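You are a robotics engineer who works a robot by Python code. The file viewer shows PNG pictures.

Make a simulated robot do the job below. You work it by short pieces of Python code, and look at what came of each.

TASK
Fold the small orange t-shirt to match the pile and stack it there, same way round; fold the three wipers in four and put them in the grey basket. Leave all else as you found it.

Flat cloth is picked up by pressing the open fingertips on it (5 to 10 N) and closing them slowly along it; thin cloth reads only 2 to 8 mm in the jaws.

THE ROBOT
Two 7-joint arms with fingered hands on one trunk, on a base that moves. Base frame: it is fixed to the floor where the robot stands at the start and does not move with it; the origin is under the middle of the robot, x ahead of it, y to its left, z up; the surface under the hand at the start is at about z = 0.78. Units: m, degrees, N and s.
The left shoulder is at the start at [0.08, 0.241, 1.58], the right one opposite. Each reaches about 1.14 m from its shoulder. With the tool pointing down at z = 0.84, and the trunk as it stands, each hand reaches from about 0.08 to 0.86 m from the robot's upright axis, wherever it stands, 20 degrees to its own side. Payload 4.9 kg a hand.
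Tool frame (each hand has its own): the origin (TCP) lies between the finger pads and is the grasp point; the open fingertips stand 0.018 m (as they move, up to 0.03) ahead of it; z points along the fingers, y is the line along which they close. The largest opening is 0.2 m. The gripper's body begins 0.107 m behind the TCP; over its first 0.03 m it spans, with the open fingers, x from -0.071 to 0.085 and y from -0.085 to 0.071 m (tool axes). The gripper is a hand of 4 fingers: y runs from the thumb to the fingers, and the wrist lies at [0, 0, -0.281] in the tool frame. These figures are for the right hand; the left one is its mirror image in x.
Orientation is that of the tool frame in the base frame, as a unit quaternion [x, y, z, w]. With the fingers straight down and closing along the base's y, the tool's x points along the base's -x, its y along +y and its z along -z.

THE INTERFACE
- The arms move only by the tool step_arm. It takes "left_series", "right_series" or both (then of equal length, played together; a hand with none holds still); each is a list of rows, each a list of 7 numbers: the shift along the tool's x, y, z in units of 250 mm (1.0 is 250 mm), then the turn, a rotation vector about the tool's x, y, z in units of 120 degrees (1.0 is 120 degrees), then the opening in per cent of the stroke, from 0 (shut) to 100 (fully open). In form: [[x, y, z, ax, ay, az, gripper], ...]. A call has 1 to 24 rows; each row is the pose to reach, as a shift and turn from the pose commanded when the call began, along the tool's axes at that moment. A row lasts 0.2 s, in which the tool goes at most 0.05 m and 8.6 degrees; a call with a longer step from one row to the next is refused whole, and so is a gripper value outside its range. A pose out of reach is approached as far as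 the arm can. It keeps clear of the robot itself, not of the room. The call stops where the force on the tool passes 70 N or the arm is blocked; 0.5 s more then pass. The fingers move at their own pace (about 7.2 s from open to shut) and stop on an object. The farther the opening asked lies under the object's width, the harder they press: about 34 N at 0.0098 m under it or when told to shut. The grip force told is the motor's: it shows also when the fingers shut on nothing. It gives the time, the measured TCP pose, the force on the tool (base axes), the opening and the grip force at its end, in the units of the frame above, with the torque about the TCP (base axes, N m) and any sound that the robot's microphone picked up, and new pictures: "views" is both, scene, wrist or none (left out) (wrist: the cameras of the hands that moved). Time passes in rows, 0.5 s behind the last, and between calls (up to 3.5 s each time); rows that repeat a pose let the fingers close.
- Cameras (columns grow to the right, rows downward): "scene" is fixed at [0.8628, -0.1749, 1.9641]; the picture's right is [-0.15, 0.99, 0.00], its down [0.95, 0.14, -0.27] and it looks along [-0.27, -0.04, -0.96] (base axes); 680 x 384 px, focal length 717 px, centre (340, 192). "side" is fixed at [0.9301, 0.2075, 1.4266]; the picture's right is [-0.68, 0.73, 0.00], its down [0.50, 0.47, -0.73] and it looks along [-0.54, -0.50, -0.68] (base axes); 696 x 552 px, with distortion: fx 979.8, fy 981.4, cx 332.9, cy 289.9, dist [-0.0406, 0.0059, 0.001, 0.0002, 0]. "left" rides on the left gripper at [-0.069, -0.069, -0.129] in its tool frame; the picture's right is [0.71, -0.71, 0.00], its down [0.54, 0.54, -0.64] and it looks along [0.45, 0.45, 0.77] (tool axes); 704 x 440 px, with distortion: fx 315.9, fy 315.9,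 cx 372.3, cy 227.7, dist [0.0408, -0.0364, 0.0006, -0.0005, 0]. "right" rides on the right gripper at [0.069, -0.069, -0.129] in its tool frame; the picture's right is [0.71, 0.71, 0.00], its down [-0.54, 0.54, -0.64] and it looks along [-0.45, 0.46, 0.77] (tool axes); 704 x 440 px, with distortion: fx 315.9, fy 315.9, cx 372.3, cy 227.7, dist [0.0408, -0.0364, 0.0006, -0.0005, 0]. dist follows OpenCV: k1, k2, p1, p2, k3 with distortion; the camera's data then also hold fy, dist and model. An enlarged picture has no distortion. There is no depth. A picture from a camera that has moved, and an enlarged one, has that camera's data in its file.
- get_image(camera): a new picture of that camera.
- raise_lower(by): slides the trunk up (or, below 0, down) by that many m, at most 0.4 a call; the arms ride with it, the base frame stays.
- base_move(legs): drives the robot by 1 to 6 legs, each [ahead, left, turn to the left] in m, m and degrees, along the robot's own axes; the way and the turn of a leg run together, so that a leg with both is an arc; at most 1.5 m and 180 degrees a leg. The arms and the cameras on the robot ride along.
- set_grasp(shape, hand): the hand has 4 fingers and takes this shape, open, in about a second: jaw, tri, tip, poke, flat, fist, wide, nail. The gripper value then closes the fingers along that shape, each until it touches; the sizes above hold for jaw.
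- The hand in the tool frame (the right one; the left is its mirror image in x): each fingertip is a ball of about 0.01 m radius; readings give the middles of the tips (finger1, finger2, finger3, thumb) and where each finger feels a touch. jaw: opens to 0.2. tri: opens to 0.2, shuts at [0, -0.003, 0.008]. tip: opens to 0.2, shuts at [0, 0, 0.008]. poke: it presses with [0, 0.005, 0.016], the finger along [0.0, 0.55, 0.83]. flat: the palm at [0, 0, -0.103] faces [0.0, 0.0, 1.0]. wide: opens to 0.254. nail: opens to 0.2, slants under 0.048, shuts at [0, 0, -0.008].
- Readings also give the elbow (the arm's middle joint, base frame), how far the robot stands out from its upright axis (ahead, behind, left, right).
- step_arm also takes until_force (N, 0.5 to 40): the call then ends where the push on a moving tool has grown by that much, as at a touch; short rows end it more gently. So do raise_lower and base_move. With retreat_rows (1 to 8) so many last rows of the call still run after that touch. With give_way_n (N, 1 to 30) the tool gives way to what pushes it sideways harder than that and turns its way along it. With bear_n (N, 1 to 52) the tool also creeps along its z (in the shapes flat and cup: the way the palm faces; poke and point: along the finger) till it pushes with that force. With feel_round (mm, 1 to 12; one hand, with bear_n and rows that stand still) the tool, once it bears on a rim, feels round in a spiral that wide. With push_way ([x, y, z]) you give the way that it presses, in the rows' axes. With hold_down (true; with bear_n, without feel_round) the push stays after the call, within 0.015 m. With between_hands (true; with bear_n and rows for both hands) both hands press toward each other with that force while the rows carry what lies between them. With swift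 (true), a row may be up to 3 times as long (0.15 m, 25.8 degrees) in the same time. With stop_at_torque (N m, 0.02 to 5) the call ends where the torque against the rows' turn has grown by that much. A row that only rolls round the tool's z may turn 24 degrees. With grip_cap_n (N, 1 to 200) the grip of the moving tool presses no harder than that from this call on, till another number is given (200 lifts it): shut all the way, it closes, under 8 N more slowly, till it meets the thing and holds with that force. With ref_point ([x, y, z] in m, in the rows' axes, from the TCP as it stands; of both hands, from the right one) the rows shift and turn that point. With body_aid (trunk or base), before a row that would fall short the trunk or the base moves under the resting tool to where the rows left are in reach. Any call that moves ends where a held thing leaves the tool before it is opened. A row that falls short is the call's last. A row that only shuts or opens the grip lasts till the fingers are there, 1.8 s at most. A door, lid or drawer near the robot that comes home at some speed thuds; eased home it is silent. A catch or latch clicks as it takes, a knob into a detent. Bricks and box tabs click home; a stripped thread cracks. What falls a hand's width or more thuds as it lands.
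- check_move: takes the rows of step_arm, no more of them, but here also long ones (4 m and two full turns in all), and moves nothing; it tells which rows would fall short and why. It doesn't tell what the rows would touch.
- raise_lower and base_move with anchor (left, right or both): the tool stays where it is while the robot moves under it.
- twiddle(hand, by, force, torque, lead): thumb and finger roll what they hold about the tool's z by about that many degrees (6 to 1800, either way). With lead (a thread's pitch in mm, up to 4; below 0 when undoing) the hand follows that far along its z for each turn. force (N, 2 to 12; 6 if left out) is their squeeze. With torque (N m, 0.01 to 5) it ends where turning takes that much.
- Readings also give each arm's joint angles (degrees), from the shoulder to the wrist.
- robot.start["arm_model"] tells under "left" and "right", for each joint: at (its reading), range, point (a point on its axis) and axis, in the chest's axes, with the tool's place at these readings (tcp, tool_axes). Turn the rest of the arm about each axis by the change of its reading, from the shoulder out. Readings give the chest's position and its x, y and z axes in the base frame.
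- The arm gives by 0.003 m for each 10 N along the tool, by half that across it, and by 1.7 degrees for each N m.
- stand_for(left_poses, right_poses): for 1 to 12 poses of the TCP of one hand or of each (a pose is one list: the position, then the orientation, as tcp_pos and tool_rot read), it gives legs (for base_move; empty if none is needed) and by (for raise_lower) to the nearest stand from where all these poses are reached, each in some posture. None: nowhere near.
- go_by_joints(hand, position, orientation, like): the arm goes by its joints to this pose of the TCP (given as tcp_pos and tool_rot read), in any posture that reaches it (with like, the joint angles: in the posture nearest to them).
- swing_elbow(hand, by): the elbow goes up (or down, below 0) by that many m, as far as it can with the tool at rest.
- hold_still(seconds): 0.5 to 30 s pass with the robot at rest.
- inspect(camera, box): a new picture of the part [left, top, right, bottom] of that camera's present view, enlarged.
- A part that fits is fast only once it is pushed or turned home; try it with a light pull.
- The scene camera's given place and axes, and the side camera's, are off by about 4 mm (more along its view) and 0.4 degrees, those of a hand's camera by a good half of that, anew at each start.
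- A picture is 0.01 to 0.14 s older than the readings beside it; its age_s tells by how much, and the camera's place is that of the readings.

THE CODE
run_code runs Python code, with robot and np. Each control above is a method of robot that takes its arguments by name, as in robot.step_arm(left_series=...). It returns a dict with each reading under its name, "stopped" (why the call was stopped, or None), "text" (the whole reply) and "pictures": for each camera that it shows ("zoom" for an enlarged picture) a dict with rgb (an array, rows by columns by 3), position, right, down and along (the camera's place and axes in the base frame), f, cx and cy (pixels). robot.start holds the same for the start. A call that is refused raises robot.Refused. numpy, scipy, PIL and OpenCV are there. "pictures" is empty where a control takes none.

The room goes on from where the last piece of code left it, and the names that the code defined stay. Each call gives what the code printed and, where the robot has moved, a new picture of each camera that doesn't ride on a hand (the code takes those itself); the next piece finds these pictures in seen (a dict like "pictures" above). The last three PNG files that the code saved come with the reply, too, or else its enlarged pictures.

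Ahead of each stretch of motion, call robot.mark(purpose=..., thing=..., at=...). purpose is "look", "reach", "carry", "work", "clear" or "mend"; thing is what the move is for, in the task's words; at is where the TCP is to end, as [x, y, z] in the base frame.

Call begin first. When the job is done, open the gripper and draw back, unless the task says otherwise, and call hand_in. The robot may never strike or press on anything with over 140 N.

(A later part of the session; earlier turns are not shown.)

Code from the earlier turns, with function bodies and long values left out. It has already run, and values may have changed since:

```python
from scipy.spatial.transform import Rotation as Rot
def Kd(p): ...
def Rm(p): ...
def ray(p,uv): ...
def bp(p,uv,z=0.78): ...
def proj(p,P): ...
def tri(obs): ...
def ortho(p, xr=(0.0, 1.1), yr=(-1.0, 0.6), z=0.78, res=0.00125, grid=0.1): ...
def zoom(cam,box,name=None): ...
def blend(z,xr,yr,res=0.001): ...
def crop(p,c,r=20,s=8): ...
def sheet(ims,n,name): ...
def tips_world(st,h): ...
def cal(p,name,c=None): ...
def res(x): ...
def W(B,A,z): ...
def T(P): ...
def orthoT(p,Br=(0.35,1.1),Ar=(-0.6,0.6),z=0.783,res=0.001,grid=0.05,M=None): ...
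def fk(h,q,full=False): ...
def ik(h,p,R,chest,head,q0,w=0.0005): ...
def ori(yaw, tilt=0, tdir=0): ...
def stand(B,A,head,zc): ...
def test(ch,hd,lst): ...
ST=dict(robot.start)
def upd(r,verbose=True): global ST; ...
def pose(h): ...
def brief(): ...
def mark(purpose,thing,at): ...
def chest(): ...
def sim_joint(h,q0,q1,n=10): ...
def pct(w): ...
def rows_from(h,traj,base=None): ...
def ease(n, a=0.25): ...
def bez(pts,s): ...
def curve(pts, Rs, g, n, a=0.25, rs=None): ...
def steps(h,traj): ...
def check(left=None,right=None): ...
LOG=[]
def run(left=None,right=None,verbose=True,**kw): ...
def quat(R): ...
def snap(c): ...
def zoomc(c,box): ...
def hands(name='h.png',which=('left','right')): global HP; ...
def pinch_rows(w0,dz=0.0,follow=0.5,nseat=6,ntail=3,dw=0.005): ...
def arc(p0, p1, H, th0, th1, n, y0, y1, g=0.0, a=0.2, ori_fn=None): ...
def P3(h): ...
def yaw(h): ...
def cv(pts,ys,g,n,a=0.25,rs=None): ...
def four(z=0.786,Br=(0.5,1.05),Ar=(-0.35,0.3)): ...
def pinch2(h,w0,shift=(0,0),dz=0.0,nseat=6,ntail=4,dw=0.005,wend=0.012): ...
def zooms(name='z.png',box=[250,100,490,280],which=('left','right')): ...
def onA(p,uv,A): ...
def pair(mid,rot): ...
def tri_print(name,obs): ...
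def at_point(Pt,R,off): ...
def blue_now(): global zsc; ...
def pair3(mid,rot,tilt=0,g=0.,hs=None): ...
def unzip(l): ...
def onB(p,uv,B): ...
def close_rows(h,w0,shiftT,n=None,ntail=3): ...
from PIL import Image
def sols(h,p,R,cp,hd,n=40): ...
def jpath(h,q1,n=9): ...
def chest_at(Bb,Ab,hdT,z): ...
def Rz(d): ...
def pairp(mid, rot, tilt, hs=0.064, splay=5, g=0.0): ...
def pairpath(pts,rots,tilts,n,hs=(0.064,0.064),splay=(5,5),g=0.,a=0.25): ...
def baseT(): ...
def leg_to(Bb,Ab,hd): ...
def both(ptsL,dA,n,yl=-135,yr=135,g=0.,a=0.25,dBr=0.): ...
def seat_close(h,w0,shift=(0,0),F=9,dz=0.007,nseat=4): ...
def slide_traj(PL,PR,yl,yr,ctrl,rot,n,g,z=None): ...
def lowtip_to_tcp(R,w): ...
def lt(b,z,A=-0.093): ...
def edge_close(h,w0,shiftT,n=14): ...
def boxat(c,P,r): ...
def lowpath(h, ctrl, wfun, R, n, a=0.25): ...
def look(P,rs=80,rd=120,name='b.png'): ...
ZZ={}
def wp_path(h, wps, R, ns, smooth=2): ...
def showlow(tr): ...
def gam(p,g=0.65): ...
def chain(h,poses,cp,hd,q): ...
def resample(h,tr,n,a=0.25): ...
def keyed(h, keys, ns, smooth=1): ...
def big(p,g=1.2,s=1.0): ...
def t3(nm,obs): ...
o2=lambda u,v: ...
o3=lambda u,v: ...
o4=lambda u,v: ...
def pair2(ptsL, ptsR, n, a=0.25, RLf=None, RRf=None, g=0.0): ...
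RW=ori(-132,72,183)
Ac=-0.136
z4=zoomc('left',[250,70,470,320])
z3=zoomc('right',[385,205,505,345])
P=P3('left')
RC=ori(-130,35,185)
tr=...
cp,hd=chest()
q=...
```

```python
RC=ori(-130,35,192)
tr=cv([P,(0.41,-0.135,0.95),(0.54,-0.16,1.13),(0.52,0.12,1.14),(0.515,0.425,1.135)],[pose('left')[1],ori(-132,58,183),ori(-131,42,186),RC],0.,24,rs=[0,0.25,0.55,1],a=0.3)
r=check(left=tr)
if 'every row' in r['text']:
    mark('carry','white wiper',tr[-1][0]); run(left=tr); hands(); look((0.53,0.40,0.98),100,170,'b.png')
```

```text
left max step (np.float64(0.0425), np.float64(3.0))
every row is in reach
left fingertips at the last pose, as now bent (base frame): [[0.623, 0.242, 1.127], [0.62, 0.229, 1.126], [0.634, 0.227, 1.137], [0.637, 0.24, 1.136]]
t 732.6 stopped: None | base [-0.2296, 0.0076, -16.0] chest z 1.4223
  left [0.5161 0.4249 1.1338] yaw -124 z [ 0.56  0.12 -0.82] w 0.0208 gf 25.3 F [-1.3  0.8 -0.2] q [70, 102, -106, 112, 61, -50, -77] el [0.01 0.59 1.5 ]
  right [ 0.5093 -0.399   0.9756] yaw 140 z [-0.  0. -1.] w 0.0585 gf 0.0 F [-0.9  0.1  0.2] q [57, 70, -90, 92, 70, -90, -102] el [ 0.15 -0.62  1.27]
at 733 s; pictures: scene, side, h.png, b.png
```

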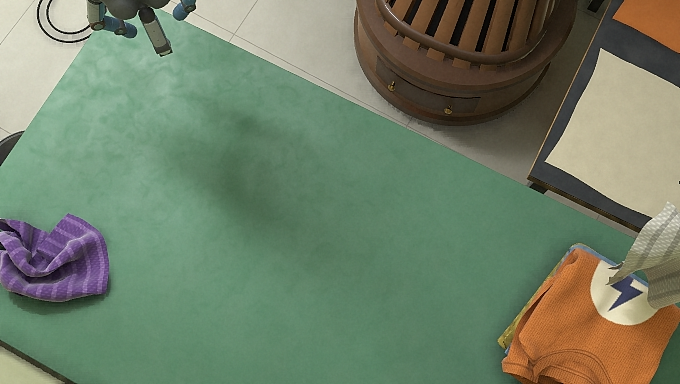

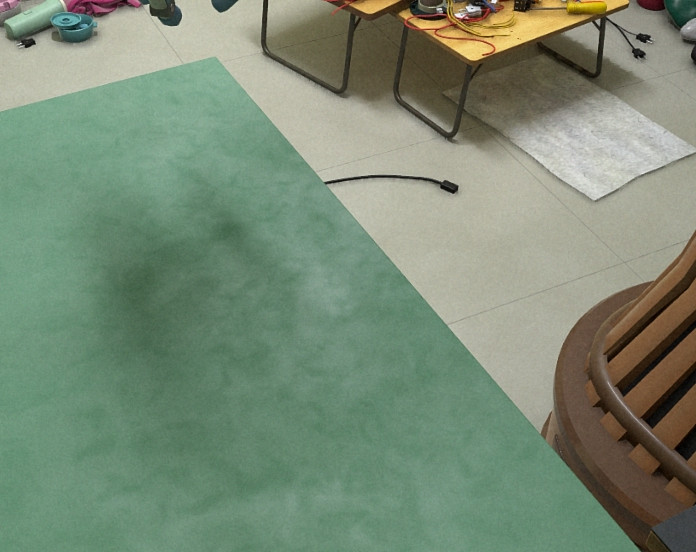

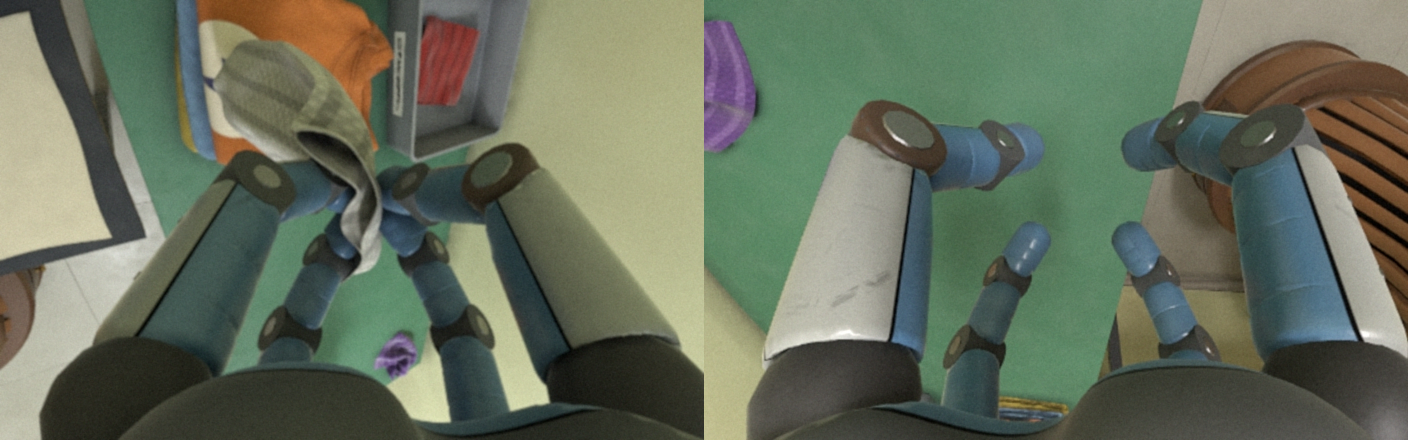

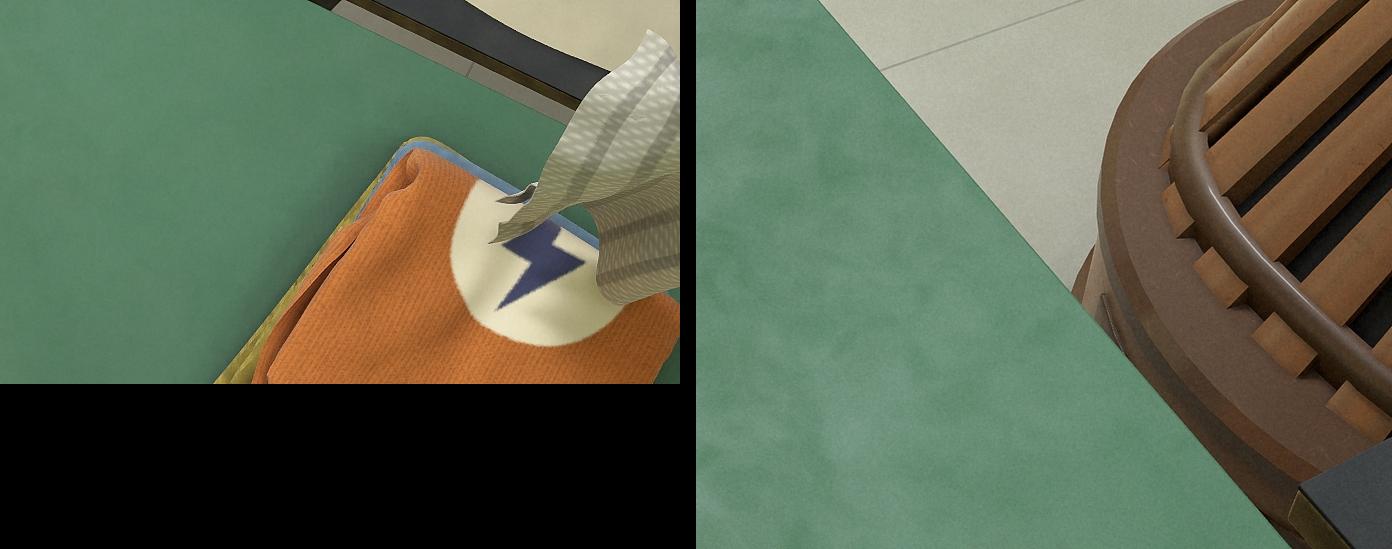

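```python
z1=zoomc('scene',[580,195,680,320]); z4=zoomc('left',[190,20,400,290])
sheet([big(z1,0.9),big(z4,0.8)],2,'a.png')
zc=ZZ['scene']
for uv in [(490,243),(497,200),(540,220),(585,205),(600,260),(600,295),(620,305)]: print(uv,T(bp(zc,uv,0.905)).round(3))
sheet([orthoT(z1,(0.44,0.64),(0.32,0.54),0.905,0.0004,0.02),orthoT(HP['left'],(0.44,0.64),(0.32,0.54),0.905,0.0004,0.02)],2,'o.png')
```

```text
(490, 243) [0.552 0.394 0.905]
(497, 200) [0.526 0.389 0.905]
(540, 220) [0.526 0.415 0.905]
(585, 205) [0.505 0.435 0.905]
(600, 260) [0.532 0.455 0.905]
(600, 295) [0.551 0.462 0.905]
(620, 305) [0.551 0.474 0.905]
at 733 s; pictures: a.png, o.png
```

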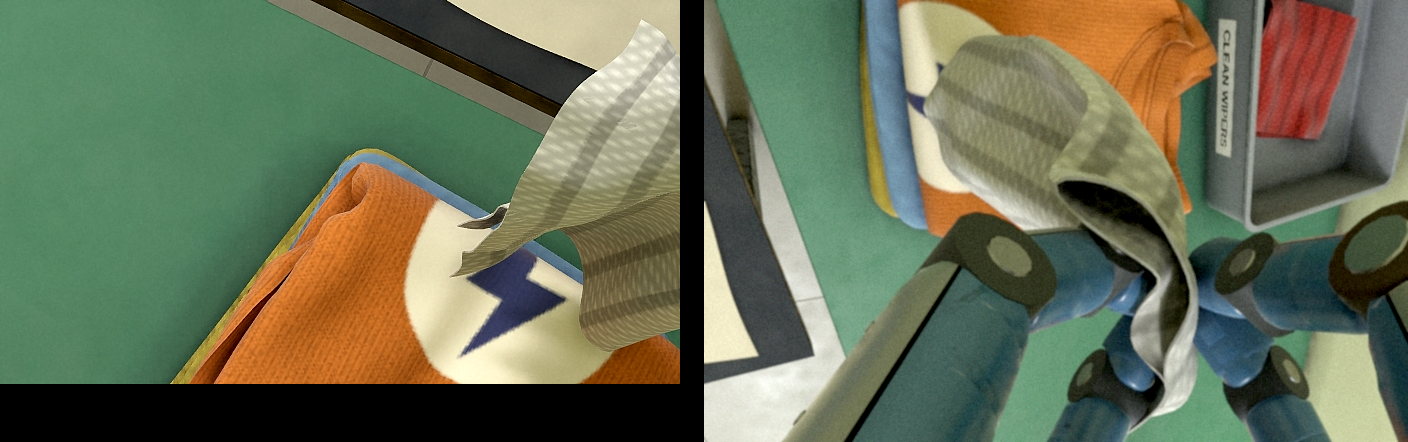

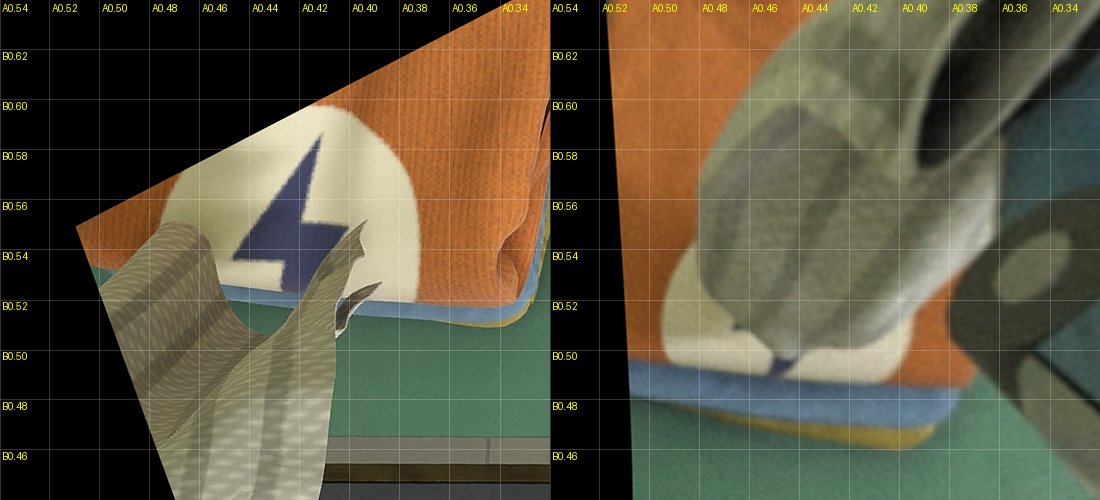

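```python
P=P3('left')
tr=cv([P,(0.545,0.42,1.135)],[pose('left')[1],ori(-130,0,185)],0.,8)
r=check(left=tr)
if 'every row' in r['text']:
    mark('carry','white wiper',tr[-1][0]); run(left=tr); hands()
    z1=zoomc('scene',[570,200,680,330]); z4=zoomc('left',[230,0,480,290])
    sheet([big(z1,0.9),big(z4,0.8)],2,'a.png')
    sheet([orthoT(z1,(0.46,0.66),(0.30,0.52),0.90,0.0004,0.02),orthoT(HP['left'],(0.46,0.66),(0.30,0.52),0.90,0.0004,0.02)],2,'o.png')
```

```text
left max step (np.float64(0.0044), np.float64(5.3))
every row is in reach
left fingertips at the last pose, as now bent (base frame): [[0.645, 0.229, 1.132], [0.642, 0.215, 1.132], [0.66, 0.213, 1.132], [0.663, 0.227, 1.131]]
t 736.1 stopped: None | base [-0.2296, 0.0076, -16.0] chest z 1.4225
  left [0.5455 0.4203 1.135 ] yaw -130 z [ 0.  0. -1.] w 0.0204 gf 25.2 F [-1.   0.3 -1.6] q [51, 100, -105, 75, 104, -78, -112] el [0.14 0.51 1.49]
  right [ 0.5094 -0.3993  0.9754] yaw 140 z [-0.  0. -1.] w 0.0585 gf 0.0 F [-0.7 -0.4 -0.5] q [57, 70, -90, 92, 70, -90, -102] el [ 0.15 -0.62  1.27]
at 737 s; pictures: scene, side, h.png, a.png, o.png
```

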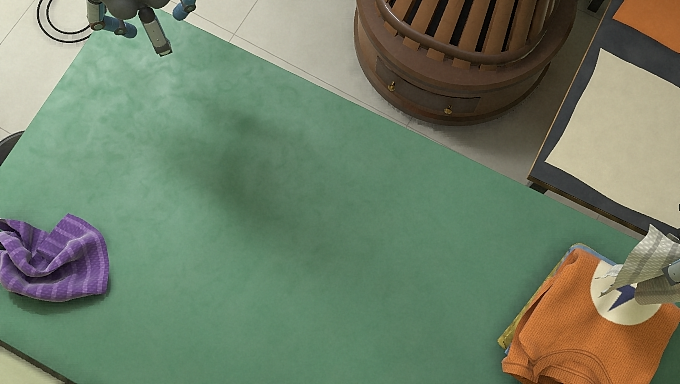

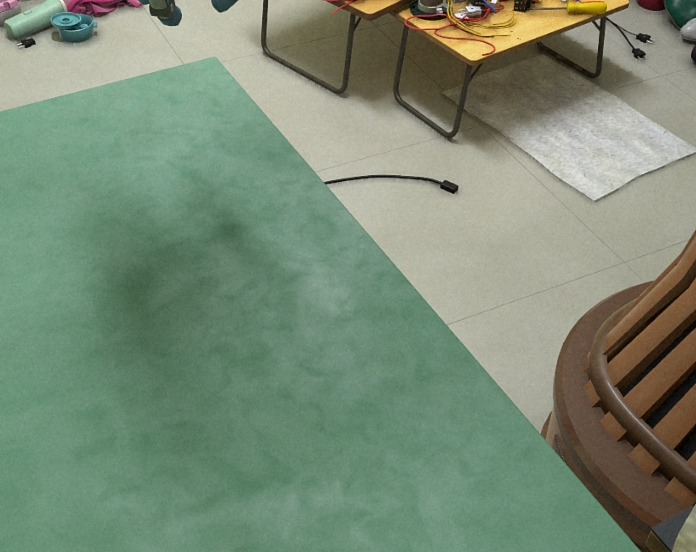

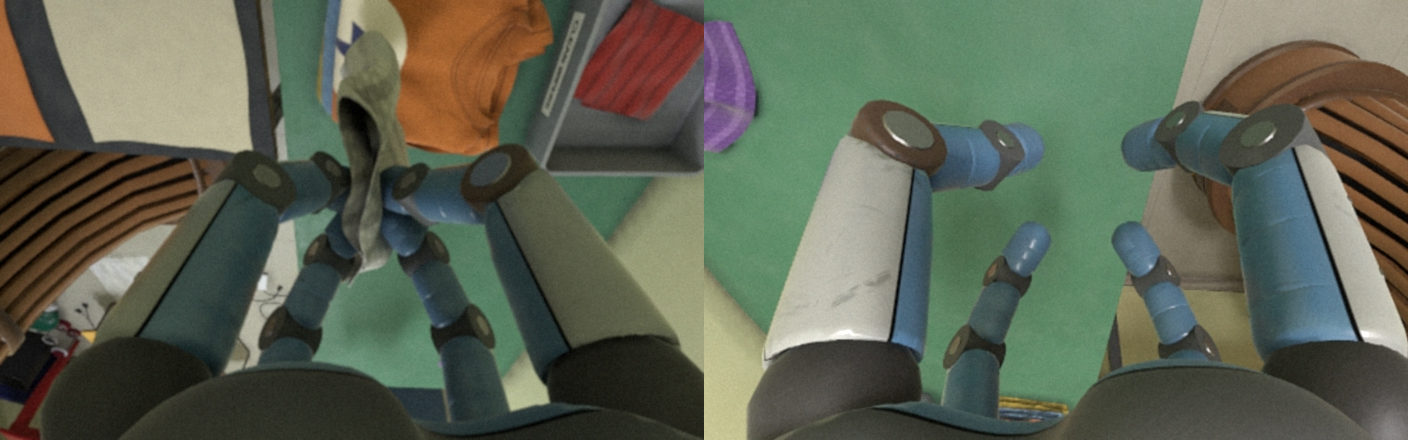

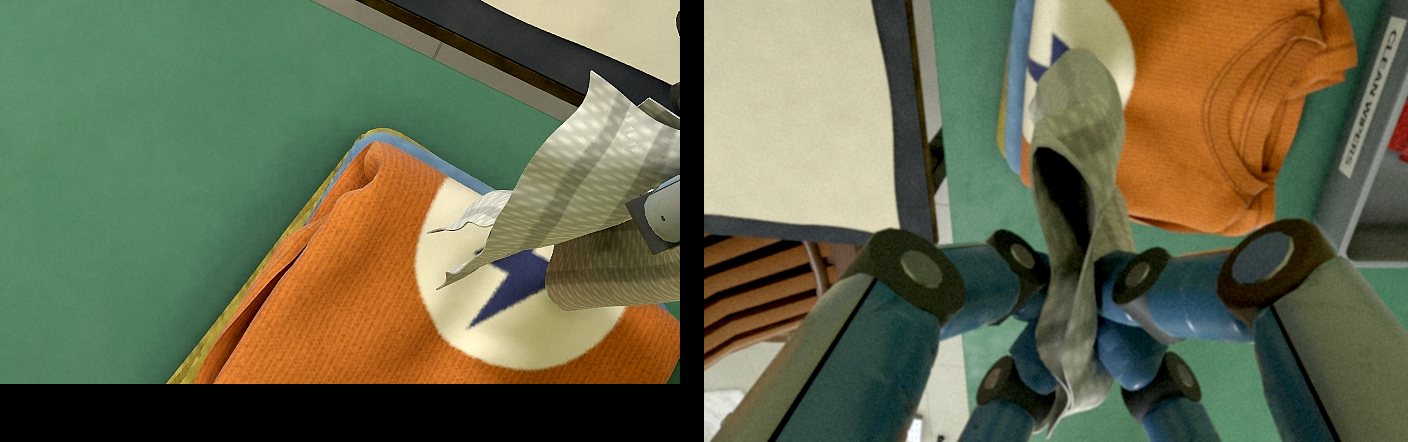

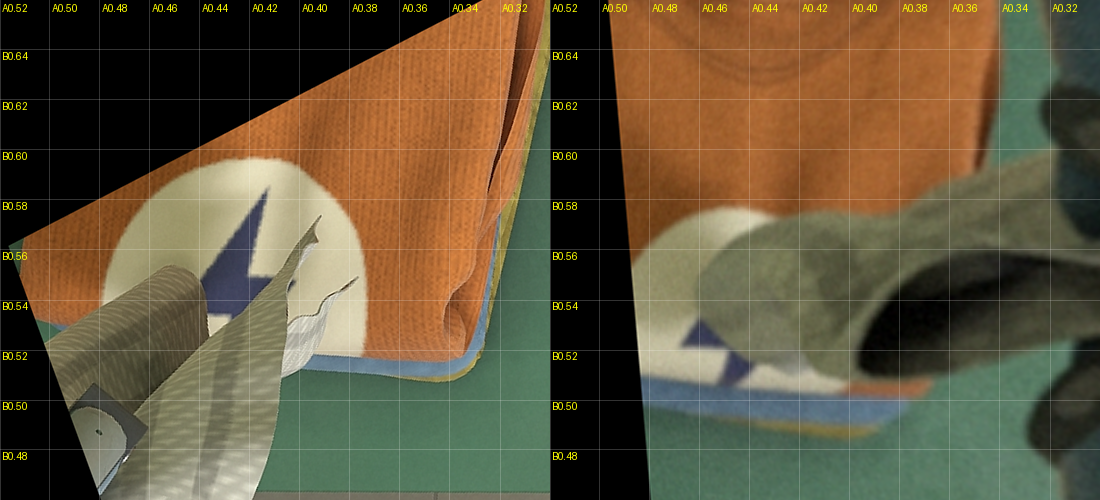

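```python
print([l for l in LOG[-1].split('\n') if 'allow' in l])
cp,hd=chest(); q=np.array(ST['left_joint angles']); P=P3('left')
o=chain('left',[(P,ori(-130-45*k)) for k in range(1,5)],cp,hd,q)
for x in o: print(x)
cp,h2=chest_at(0.10,-0.066,3,1.42)
for x in chain('left',[((0.865,0.43,1.135),ori(50)),((0.86,0.435,1.04),ori(50,5,185)),((0.98,0.44,0.915),ori(50,15,185)),((0.98,0.44,0.915),ori(50,20,185)),((0.895,0.435,0.82),ori(50,8,185)),((0.888,0.435,0.83),ori(50,0,185)),((0.85,0.43,0.97),ori(50,5,185))],cp,h2,np.array(o[-1][0],float)): print(x)
```

```text
["left joints allow a turn about the tool's z of: [60.0, -300.0]"]
([51, 96, -100, 74, 99, -82, -156], np.float64(0.0), np.float64(0.0), array([0.14, 0.52, 1.47]))
([53, 107, -111, 94, 90, -66, -169], np.float64(0.0244), np.float64(20.5), array([0.12, 0.52, 1.54]))
([50, 121, -140, 107, 50, -19, -169], np.float64(0.0495), np.float64(36.4), array([0.11, 0.48, 1.63]))
([36, 119, -144, 74, -38, 57, -126], np.float64(0.0), np.float64(0.0), array([0.18, 0.42, 1.61]))
([37, 119, -144, 74, -38, 58, -127], np.float64(0.0), np.float64(0.0), array([0.5 , 0.42, 1.61]))
([39, 113, -144, 79, -47, 45, -121], np.float64(0.0), np.float64(0.0), array([0.5 , 0.45, 1.57]))
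([30, 92, -144, 50, -49, 39, -128], np.float64(0.0), np.float64(0.0), array([0.56, 0.41, 1.41]))
([33, 94, -144, 57, -56, 31, -121], np.float64(0.0), np.float64(0.0), array([0.55, 0.42, 1.42]))
([34, 87, -144, 56, -57, 38, -122], np.float64(0.0), np.float64(0.0), array([0.54, 0.43, 1.37]))
([32, 85, -141, 47, -53, 51, -129], np.float64(0.0), np.float64(0.0), array([0.55, 0.41, 1.35]))
([45, 102, -133, 78, -67, 48, -112], np.float64(0.0), np.float64(0.0), array([0.49, 0.49, 1.49]))
at 737 s; pictures: none, as the robot has not moved
```

```python
cp,hd=chest(); q=np.array(ST['left_joint angles']); P=P3('left')
o=chain('left',[(P,ori(-130+45*k)) for k in range(1,5)],cp,hd,q)
for x in o: print(x)
for hdg in (3,-4):
  cp,h2=chest_at(0.10,-0.066,hdg,1.42); print(hdg)
  for x in chain('left',[((0.865,0.43,1.135),ori(50)),((0.86,0.435,1.04),ori(50,5,185)),((0.98,0.44,0.915),ori(50,15,185)),((0.98,0.44,0.915),ori(50,20,185)),((0.895,0.435,0.82),ori(50,8,185)),((0.888,0.435,0.83),ori(50,0,185)),((0.85,0.43,0.97),ori(50,5,185))],cp,h2,np.array(o[-1][0],float)): print(x)
```

```text
([49, 102, -109, 74, 108, -76, -67], np.float64(0.0), np.float64(0.0), array([0.15, 0.5 , 1.51]))
([48, 105, -113, 74, 112, -73, -24], np.float64(0.0), np.float64(0.0), array([0.15, 0.5 , 1.52]))
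([47, 108, -119, 74, 117, -70, 20], np.float64(0.0), np.float64(0.0), array([0.16, 0.49, 1.54]))
([45, 111, -125, 74, 123, -66, 63], np.float64(0.0), np.float64(0.0), array([0.16, 0.47, 1.56]))
3
([45, 111, -125, 74, 123, -66, 62], np.float64(0.0), np.float64(0.0), array([0.48, 0.47, 1.56]))
([46, 106, -129, 78, 116, -53, 66], np.float64(0.0), np.float64(0.0), array([0.48, 0.49, 1.52]))
([35, 88, -130, 50, 113, -45, 58], np.float64(0.0), np.float64(0.0), array([0.54, 0.43, 1.38]))
([37, 90, -132, 57, 108, -37, 64], np.float64(0.0), np.float64(0.0), array([0.53, 0.45, 1.39]))
([38, 84, -135, 56, 110, -43, 61], np.float64(0.0), np.float64(0.0), array([0.52, 0.45, 1.35]))
([34, 82, -132, 47, 115, -55, 54], np.float64(0.0), np.float64(0.0), array([0.54, 0.42, 1.33]))
([50, 94, -120, 78, 99, -58, 72], np.float64(0.0), np.float64(0.0), array([0.47, 0.52, 1.43]))
-4
([55, 114, -125, 80, 124, -64, 62], np.float64(0.0), np.float64(0.0), array([0.49, 0.48, 1.58]))
([56, 109, -130, 84, 116, -51, 67], np.float64(0.0), np.float64(0.0), array([0.49, 0.49, 1.54]))
([46, 91, -132, 59, 111, -41, 61], np.float64(0.0), np.float64(0.0), array([0.55, 0.45, 1.4 ]))
([48, 93, -134, 65, 106, -34, 68], np.float64(0.0), np.float64(0.0), array([0.54, 0.46, 1.41]))
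([48, 87, -137, 63, 109, -40, 64], np.float64(0.0), np.float64(0.0), array([0.54, 0.46, 1.36]))
([45, 85, -134, 56, 114, -52, 58], np.float64(0.0), np.float64(0.0), array([0.55, 0.44, 1.35]))
([58, 100, -127, 83, 105, -51, 72], np.float64(0.0), np.float64(0.0), array([0.49, 0.51, 1.48]))
at 737 s; pictures: none, as the robot has not moved
```

```python
rows=[[0,0,0,0,0,-179*min(s,1)/120,0] for s in ease(12,0.3)]
r=robot.check_move(left_series=rows); print(r['text'])
print('yaw after', np.degrees(np.arctan2(*T((pose('left')[1]@Rot.from_rotvec([0,0,np.radians(-90)]).as_matrix())[:,1])[[1,0]])))
if 'every row' in r['text']:
    mark('carry','white wiper',pose('left')[0]); upd(robot.step_arm(left_series=rows)); hands()
    z1=zoomc('scene',[570,200,680,330]); z4=zoomc('left',[230,0,480,290])
    sheet([big(z1,0.9),big(z4,0.8)],2,'a.png')
    sheet([orthoT(z1,(0.46,0.66),(0.30,0.52),0.90,0.0004,0.02),orthoT(HP['left'],(0.46,0.66),(0.30,0.52),0.90,0.0004,0.02)],2,'o.png')
```

```text
every row is in reach
left fingertips at the last pose, as now bent (base frame): [[0.658, 0.211, 1.132], [0.661, 0.224, 1.132], [0.644, 0.227, 1.132], [0.641, 0.213, 1.13]]
yaw after -40.2337703228125
t 739.9 stopped: None | base [-0.2296, 0.0076, -16.0] chest z 1.4222
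  left [0.545  0.4199 1.1353] yaw 49 z [-0. -0. -1.] w 0.0201 gf 24.9 F [ 0.   1.2 -0.6] q [47, 109, -118, 75, 117, -69, 64] el [0.15 0.49 1.55]
  right [ 0.5093 -0.3994  0.9755] yaw 140 z [-0.  0. -1.] w 0.0585 gf 0.0 F [-0.3 -1.3 -0.7] q [57, 70, -90, 92, 70, -90, -102] el [ 0.15 -0.62  1.27]
at 741 s; pictures: scene, side, h.png, a.png, o.png
```

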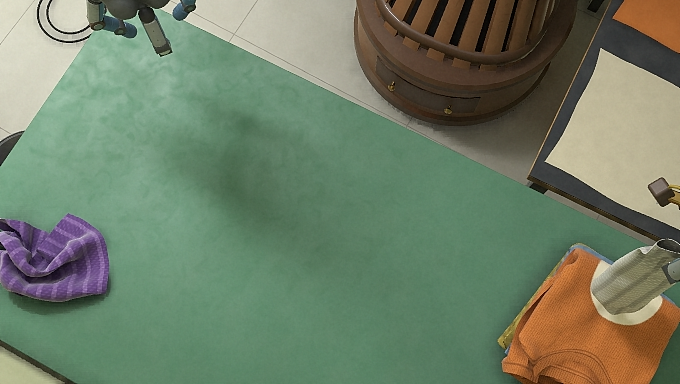

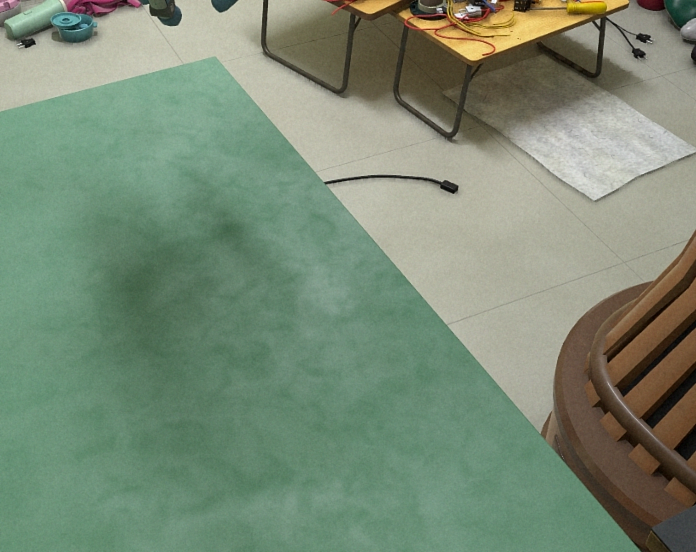

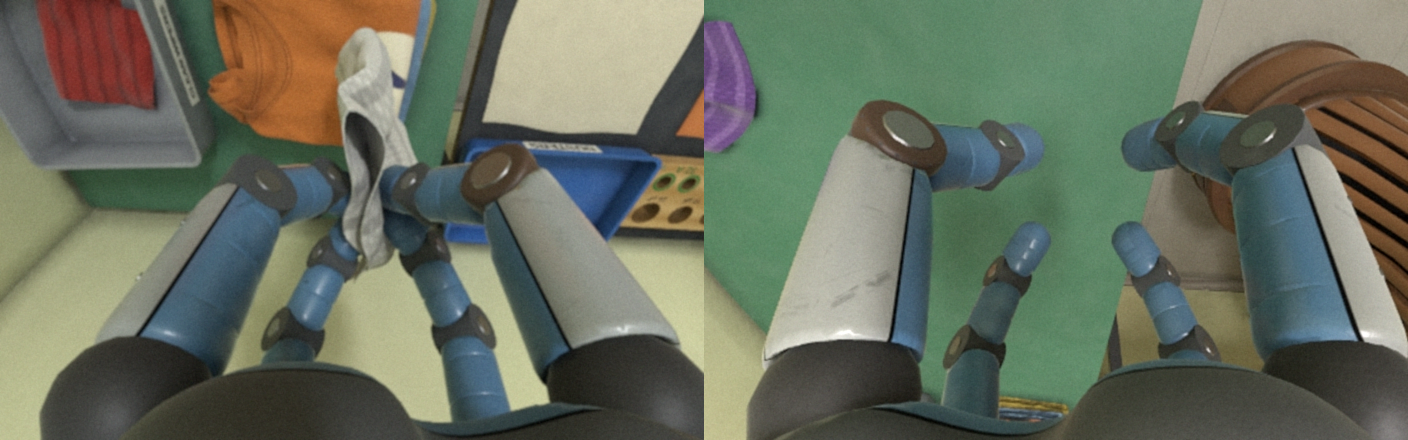

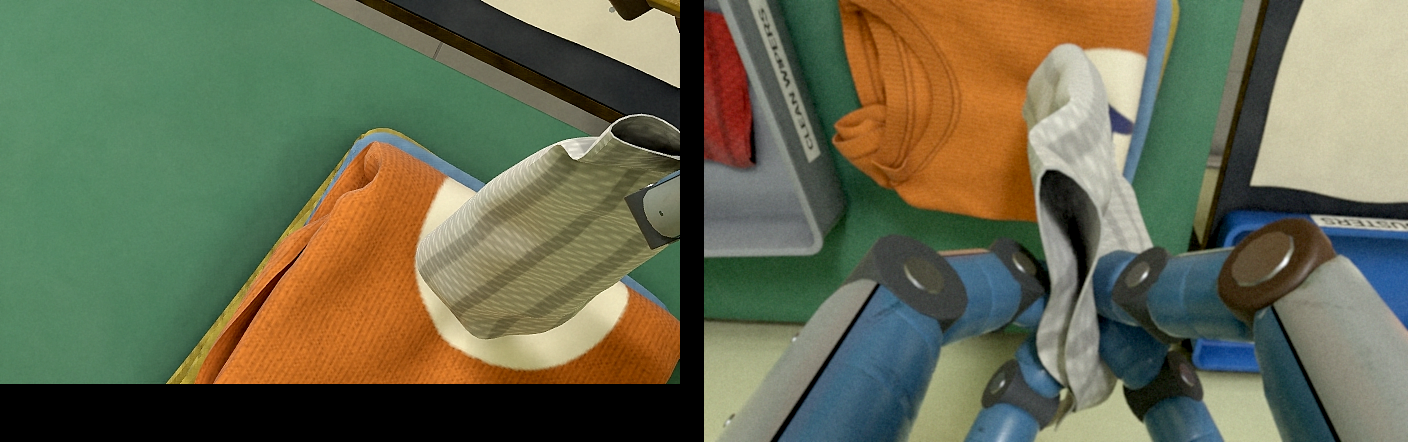

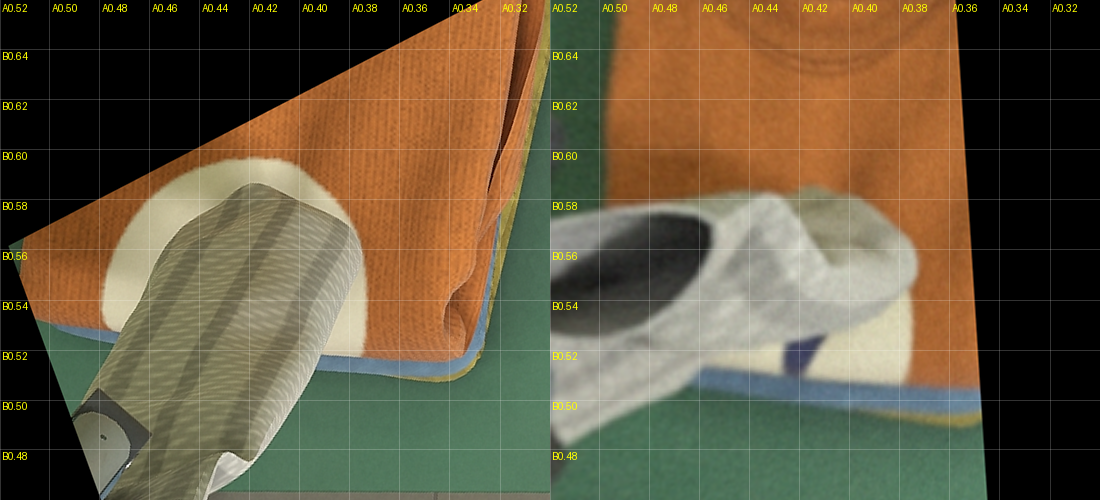

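```python
leg=leg_to(0.10,-0.066,3.0); print(leg)
mark('carry','white wiper',W(0.865,0.42,1.135))
upd(robot.base_move(legs=[leg])); print(baseT()); hands()
HB4=HP['left']
sheet([orthoT(HB4,(0.72,1.08),(0.28,0.62),0.862,0.0006,0.05),orthoT(HB4,(0.72,1.08),(0.28,0.62),0.787,0.0006,0.05)],2,'o.png')
```

```text
[0.3192093096550703, -0.015162396911644463, 0.0]
t 744.2 stopped: None | base [0.0747, -0.0961, -15.9] chest z 1.4221
  left [0.8655 0.423  1.1345] yaw 49 z [-0. -0. -1.] w 0.0201 gf 24.7 F [-1.2 -0.4  0.6] q [47, 109, -118, 75, 117, -69, 63] el [0.47 0.49 1.55]
  right [ 0.8295 -0.396   0.9748] yaw 140 z [-0.  0. -1.] w 0.0585 gf 0.1 F [-0.8  0.4 -1.1] q [57, 70, -90, 92, 70, -90, -102] el [ 0.47 -0.62  1.27]
[ 0.10191734 -0.06654439  3.1       ]
at 745 s; pictures: scene, side, h.png, o.png
```

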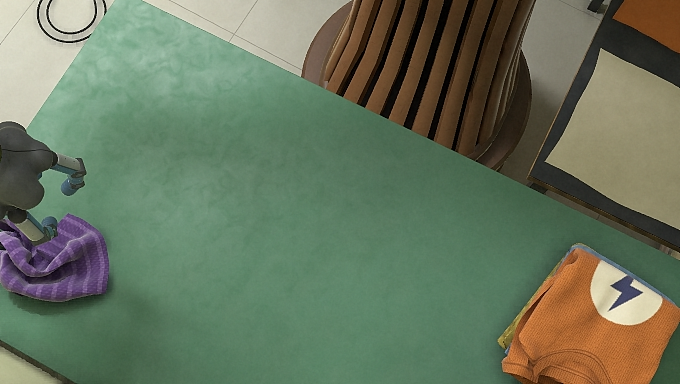

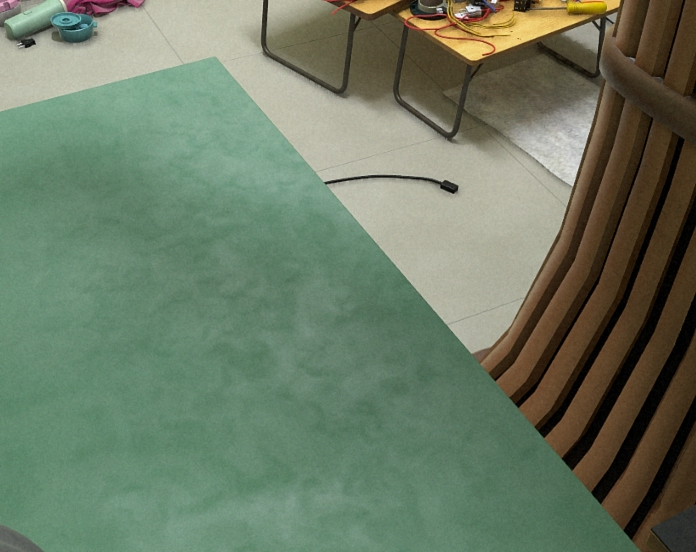

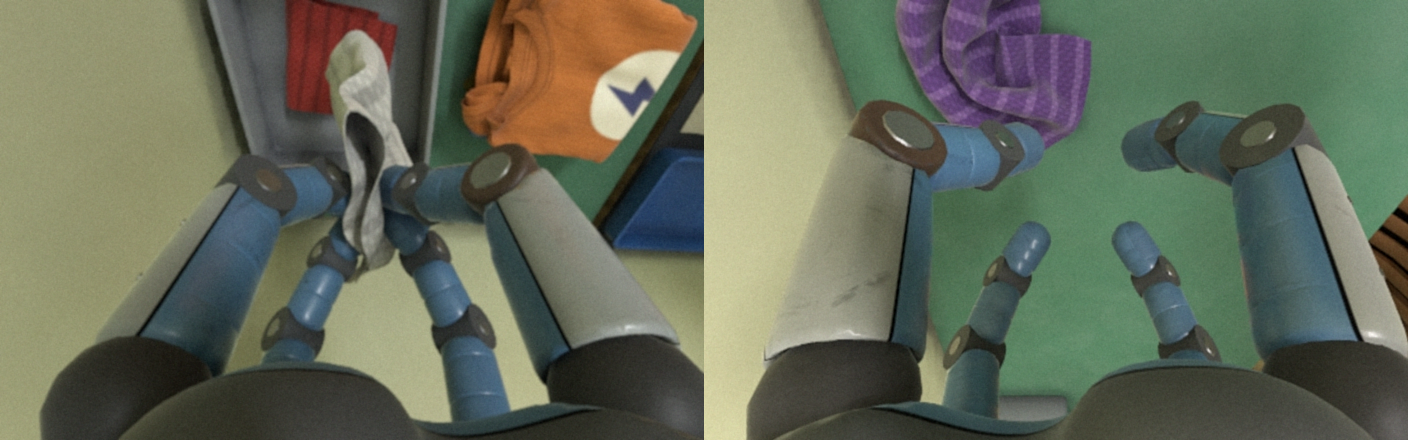

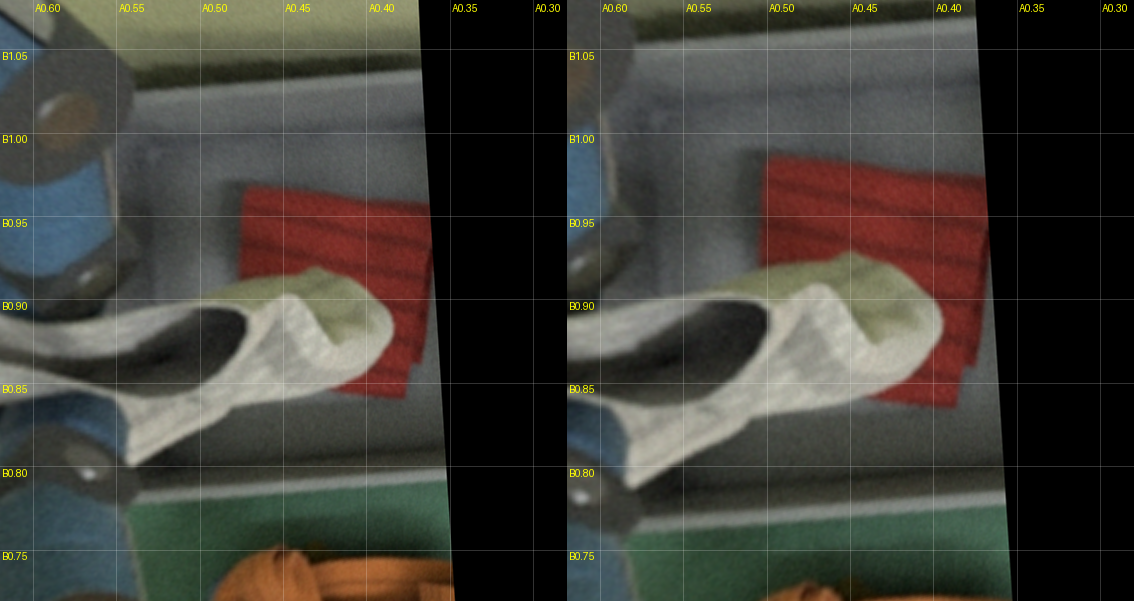

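```python
tr=keyed('left',[(0.838,0.43,1.095,ori(50),0),(0.822,0.433,1.042,ori(50),0),(0.868,0.435,1.016,ori(50,2,185),0),(0.928,0.438,0.972,ori(50,7,185),0),(0.978,0.44,0.918,ori(50,12,185),0)],[4,4,5,6,7],smooth=1)
tr=[(p,Q,0.) for p,Q,g in tr]
tr=resample('left',tr,24,0.08)
r=check(left=tr)
if 'every row' in r['text']:
    mark('work','white wiper',tr[-1][0]); run(left=tr); hands(which=('left',)); HB5=HP['left']
    gam(HB5,0.7).resize((1408,880),Image.BICUBIC).save('a.png')
    sheet([orthoT(HB5,(0.76,1.06),(0.30,0.58),0.795,0.0005,0.02)],1,'o.png')
```

```text
left max step (np.float64(0.0159), np.float64(1.0))
every row is in reach
left fingertips at the last pose, as now bent (base frame): [[1.075, 0.092, 0.919], [1.076, 0.105, 0.917], [1.06, 0.104, 0.914], [1.058, 0.091, 0.912]]
t 752.0 stopped: None | base [0.0747, -0.0962, -15.9] chest z 1.4227
  left [0.9773 0.4403 0.9187] yaw 51 z [ 0.21  0.02 -0.98] w 0.0199 gf 24.9 F [-0.8  0.6 -1.4] q [36, 86, -121, 48, 106, -52, 57] el [0.53 0.43 1.37]
  right [ 0.8287 -0.3962  0.9754] yaw 140 z [-0.  0. -1.] w 0.0585 gf 0.2 F [-0.7 -0.8 -1. ] q [57, 70, -90, 92, 70, -90, -102] el [ 0.47 -0.62  1.27]
at 752 s; pictures: scene, side, h.png, a.png, o.png
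```

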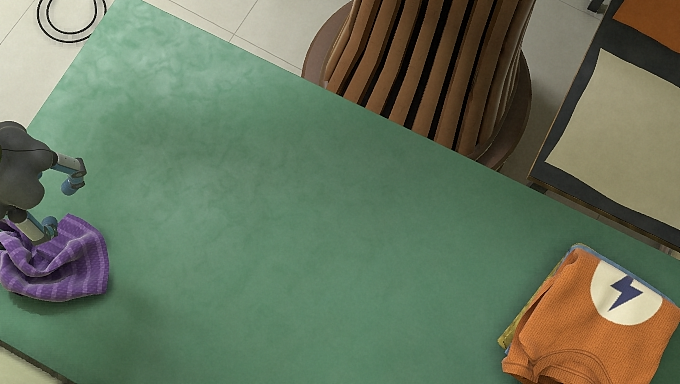

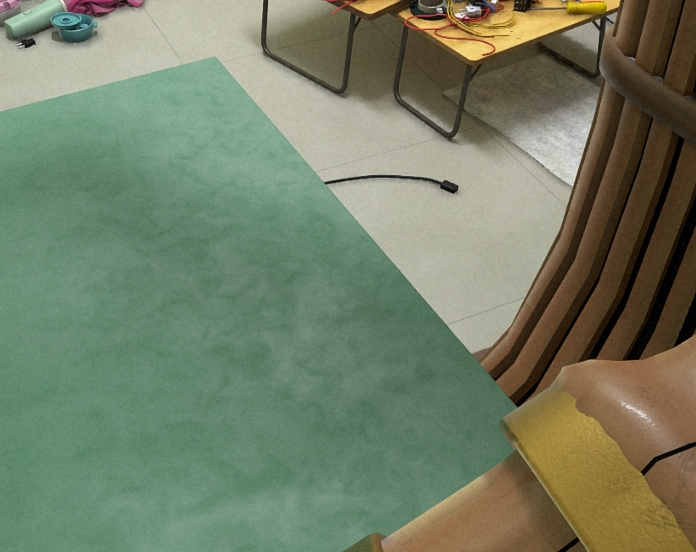

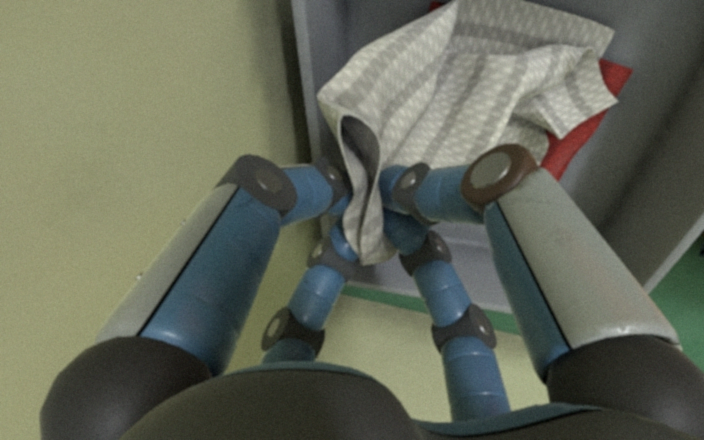

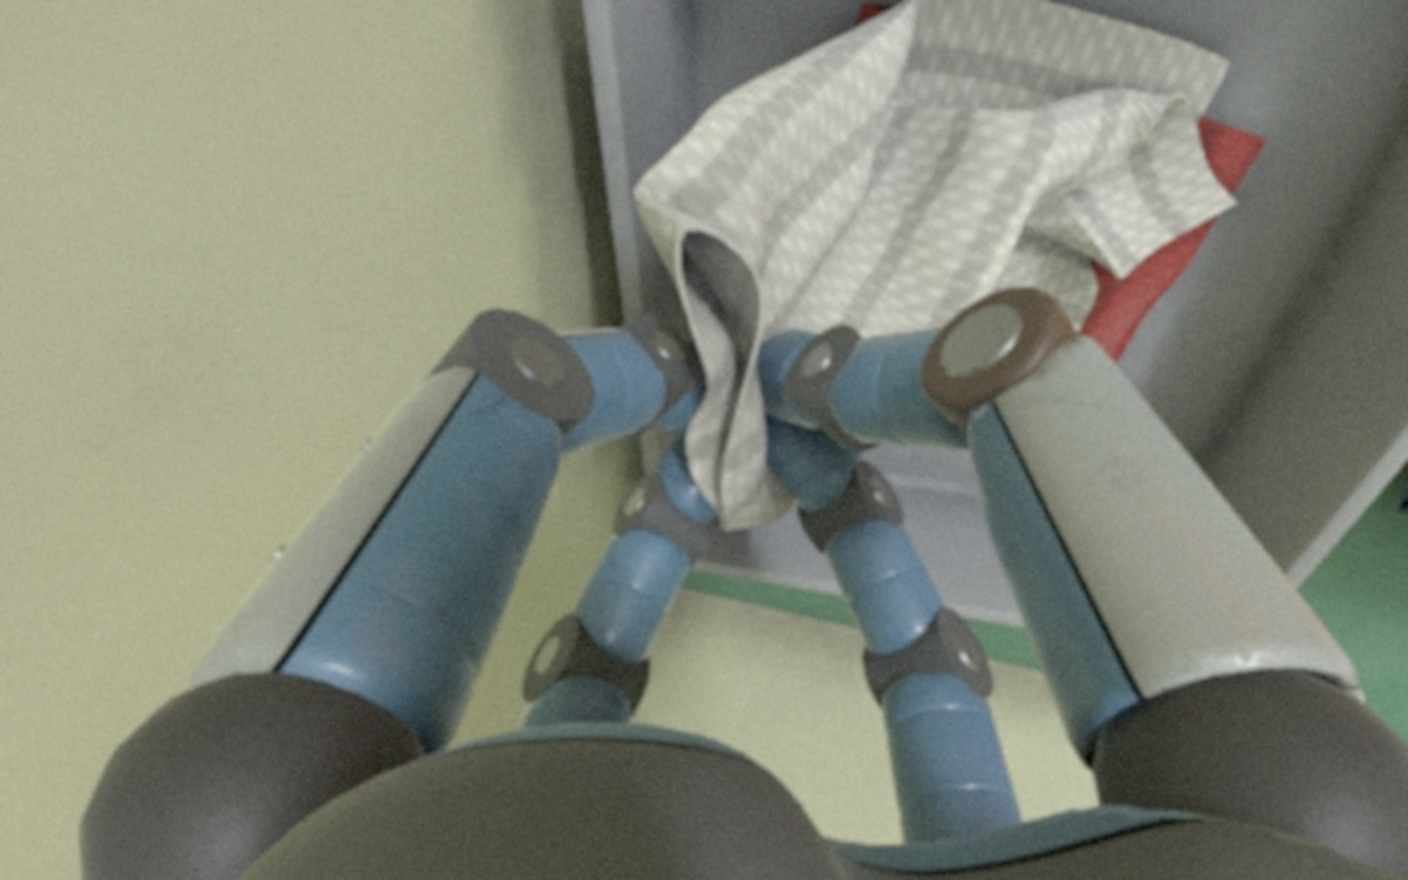

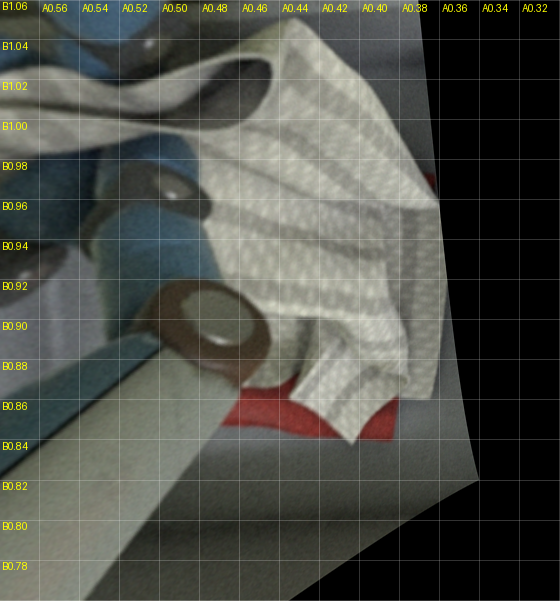

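```python
P=P3('left')
tr=cv([P,(0.94,0.438,0.99),(0.88,0.432,1.05),(0.865,0.425,1.135)],[pose('left')[1],ori(45,0,185)],0.,12)
r=check(left=tr)
if 'every row' in r['text']:
    mark('mend','white wiper',tr[-1][0]); run(left=tr); hands(which=('left',)); HB6=HP['left']
    sheet([orthoT(HB6,(0.72,1.08),(0.28,0.62),0.787,0.0006,0.05)],2,'o.png')
```

```text
left max step (np.float64(0.0248), np.float64(1.3))
every row is in reach
left fingertips at the last pose, as now bent (base frame): [[0.963, 0.113, 1.133], [0.965, 0.127, 1.132], [0.948, 0.128, 1.132], [0.944, 0.114, 1.13]]
t 755.0 stopped: None | base [0.0747, -0.0962, -15.9] chest z 1.4221
  left [0.8649 0.4251 1.1355] yaw 45 z [ 0. -0. -1.] w 0.0199 gf 25.0 F [ 0.9  0.  -1.1] q [48, 108, -118, 75, 116, -70, 60] el [0.47 0.49 1.54]
  right [ 0.8289 -0.3959  0.9754] yaw 140 z [-0.  0. -1.] w 0.0585 gf 0.1 F [-1.2 -0.2 -1.7] q [57, 70, -90, 92, 70, -90, -102] el [ 0.47 -0.62  1.27]
at 755 s; pictures: scene, side, h.png, o.png
```

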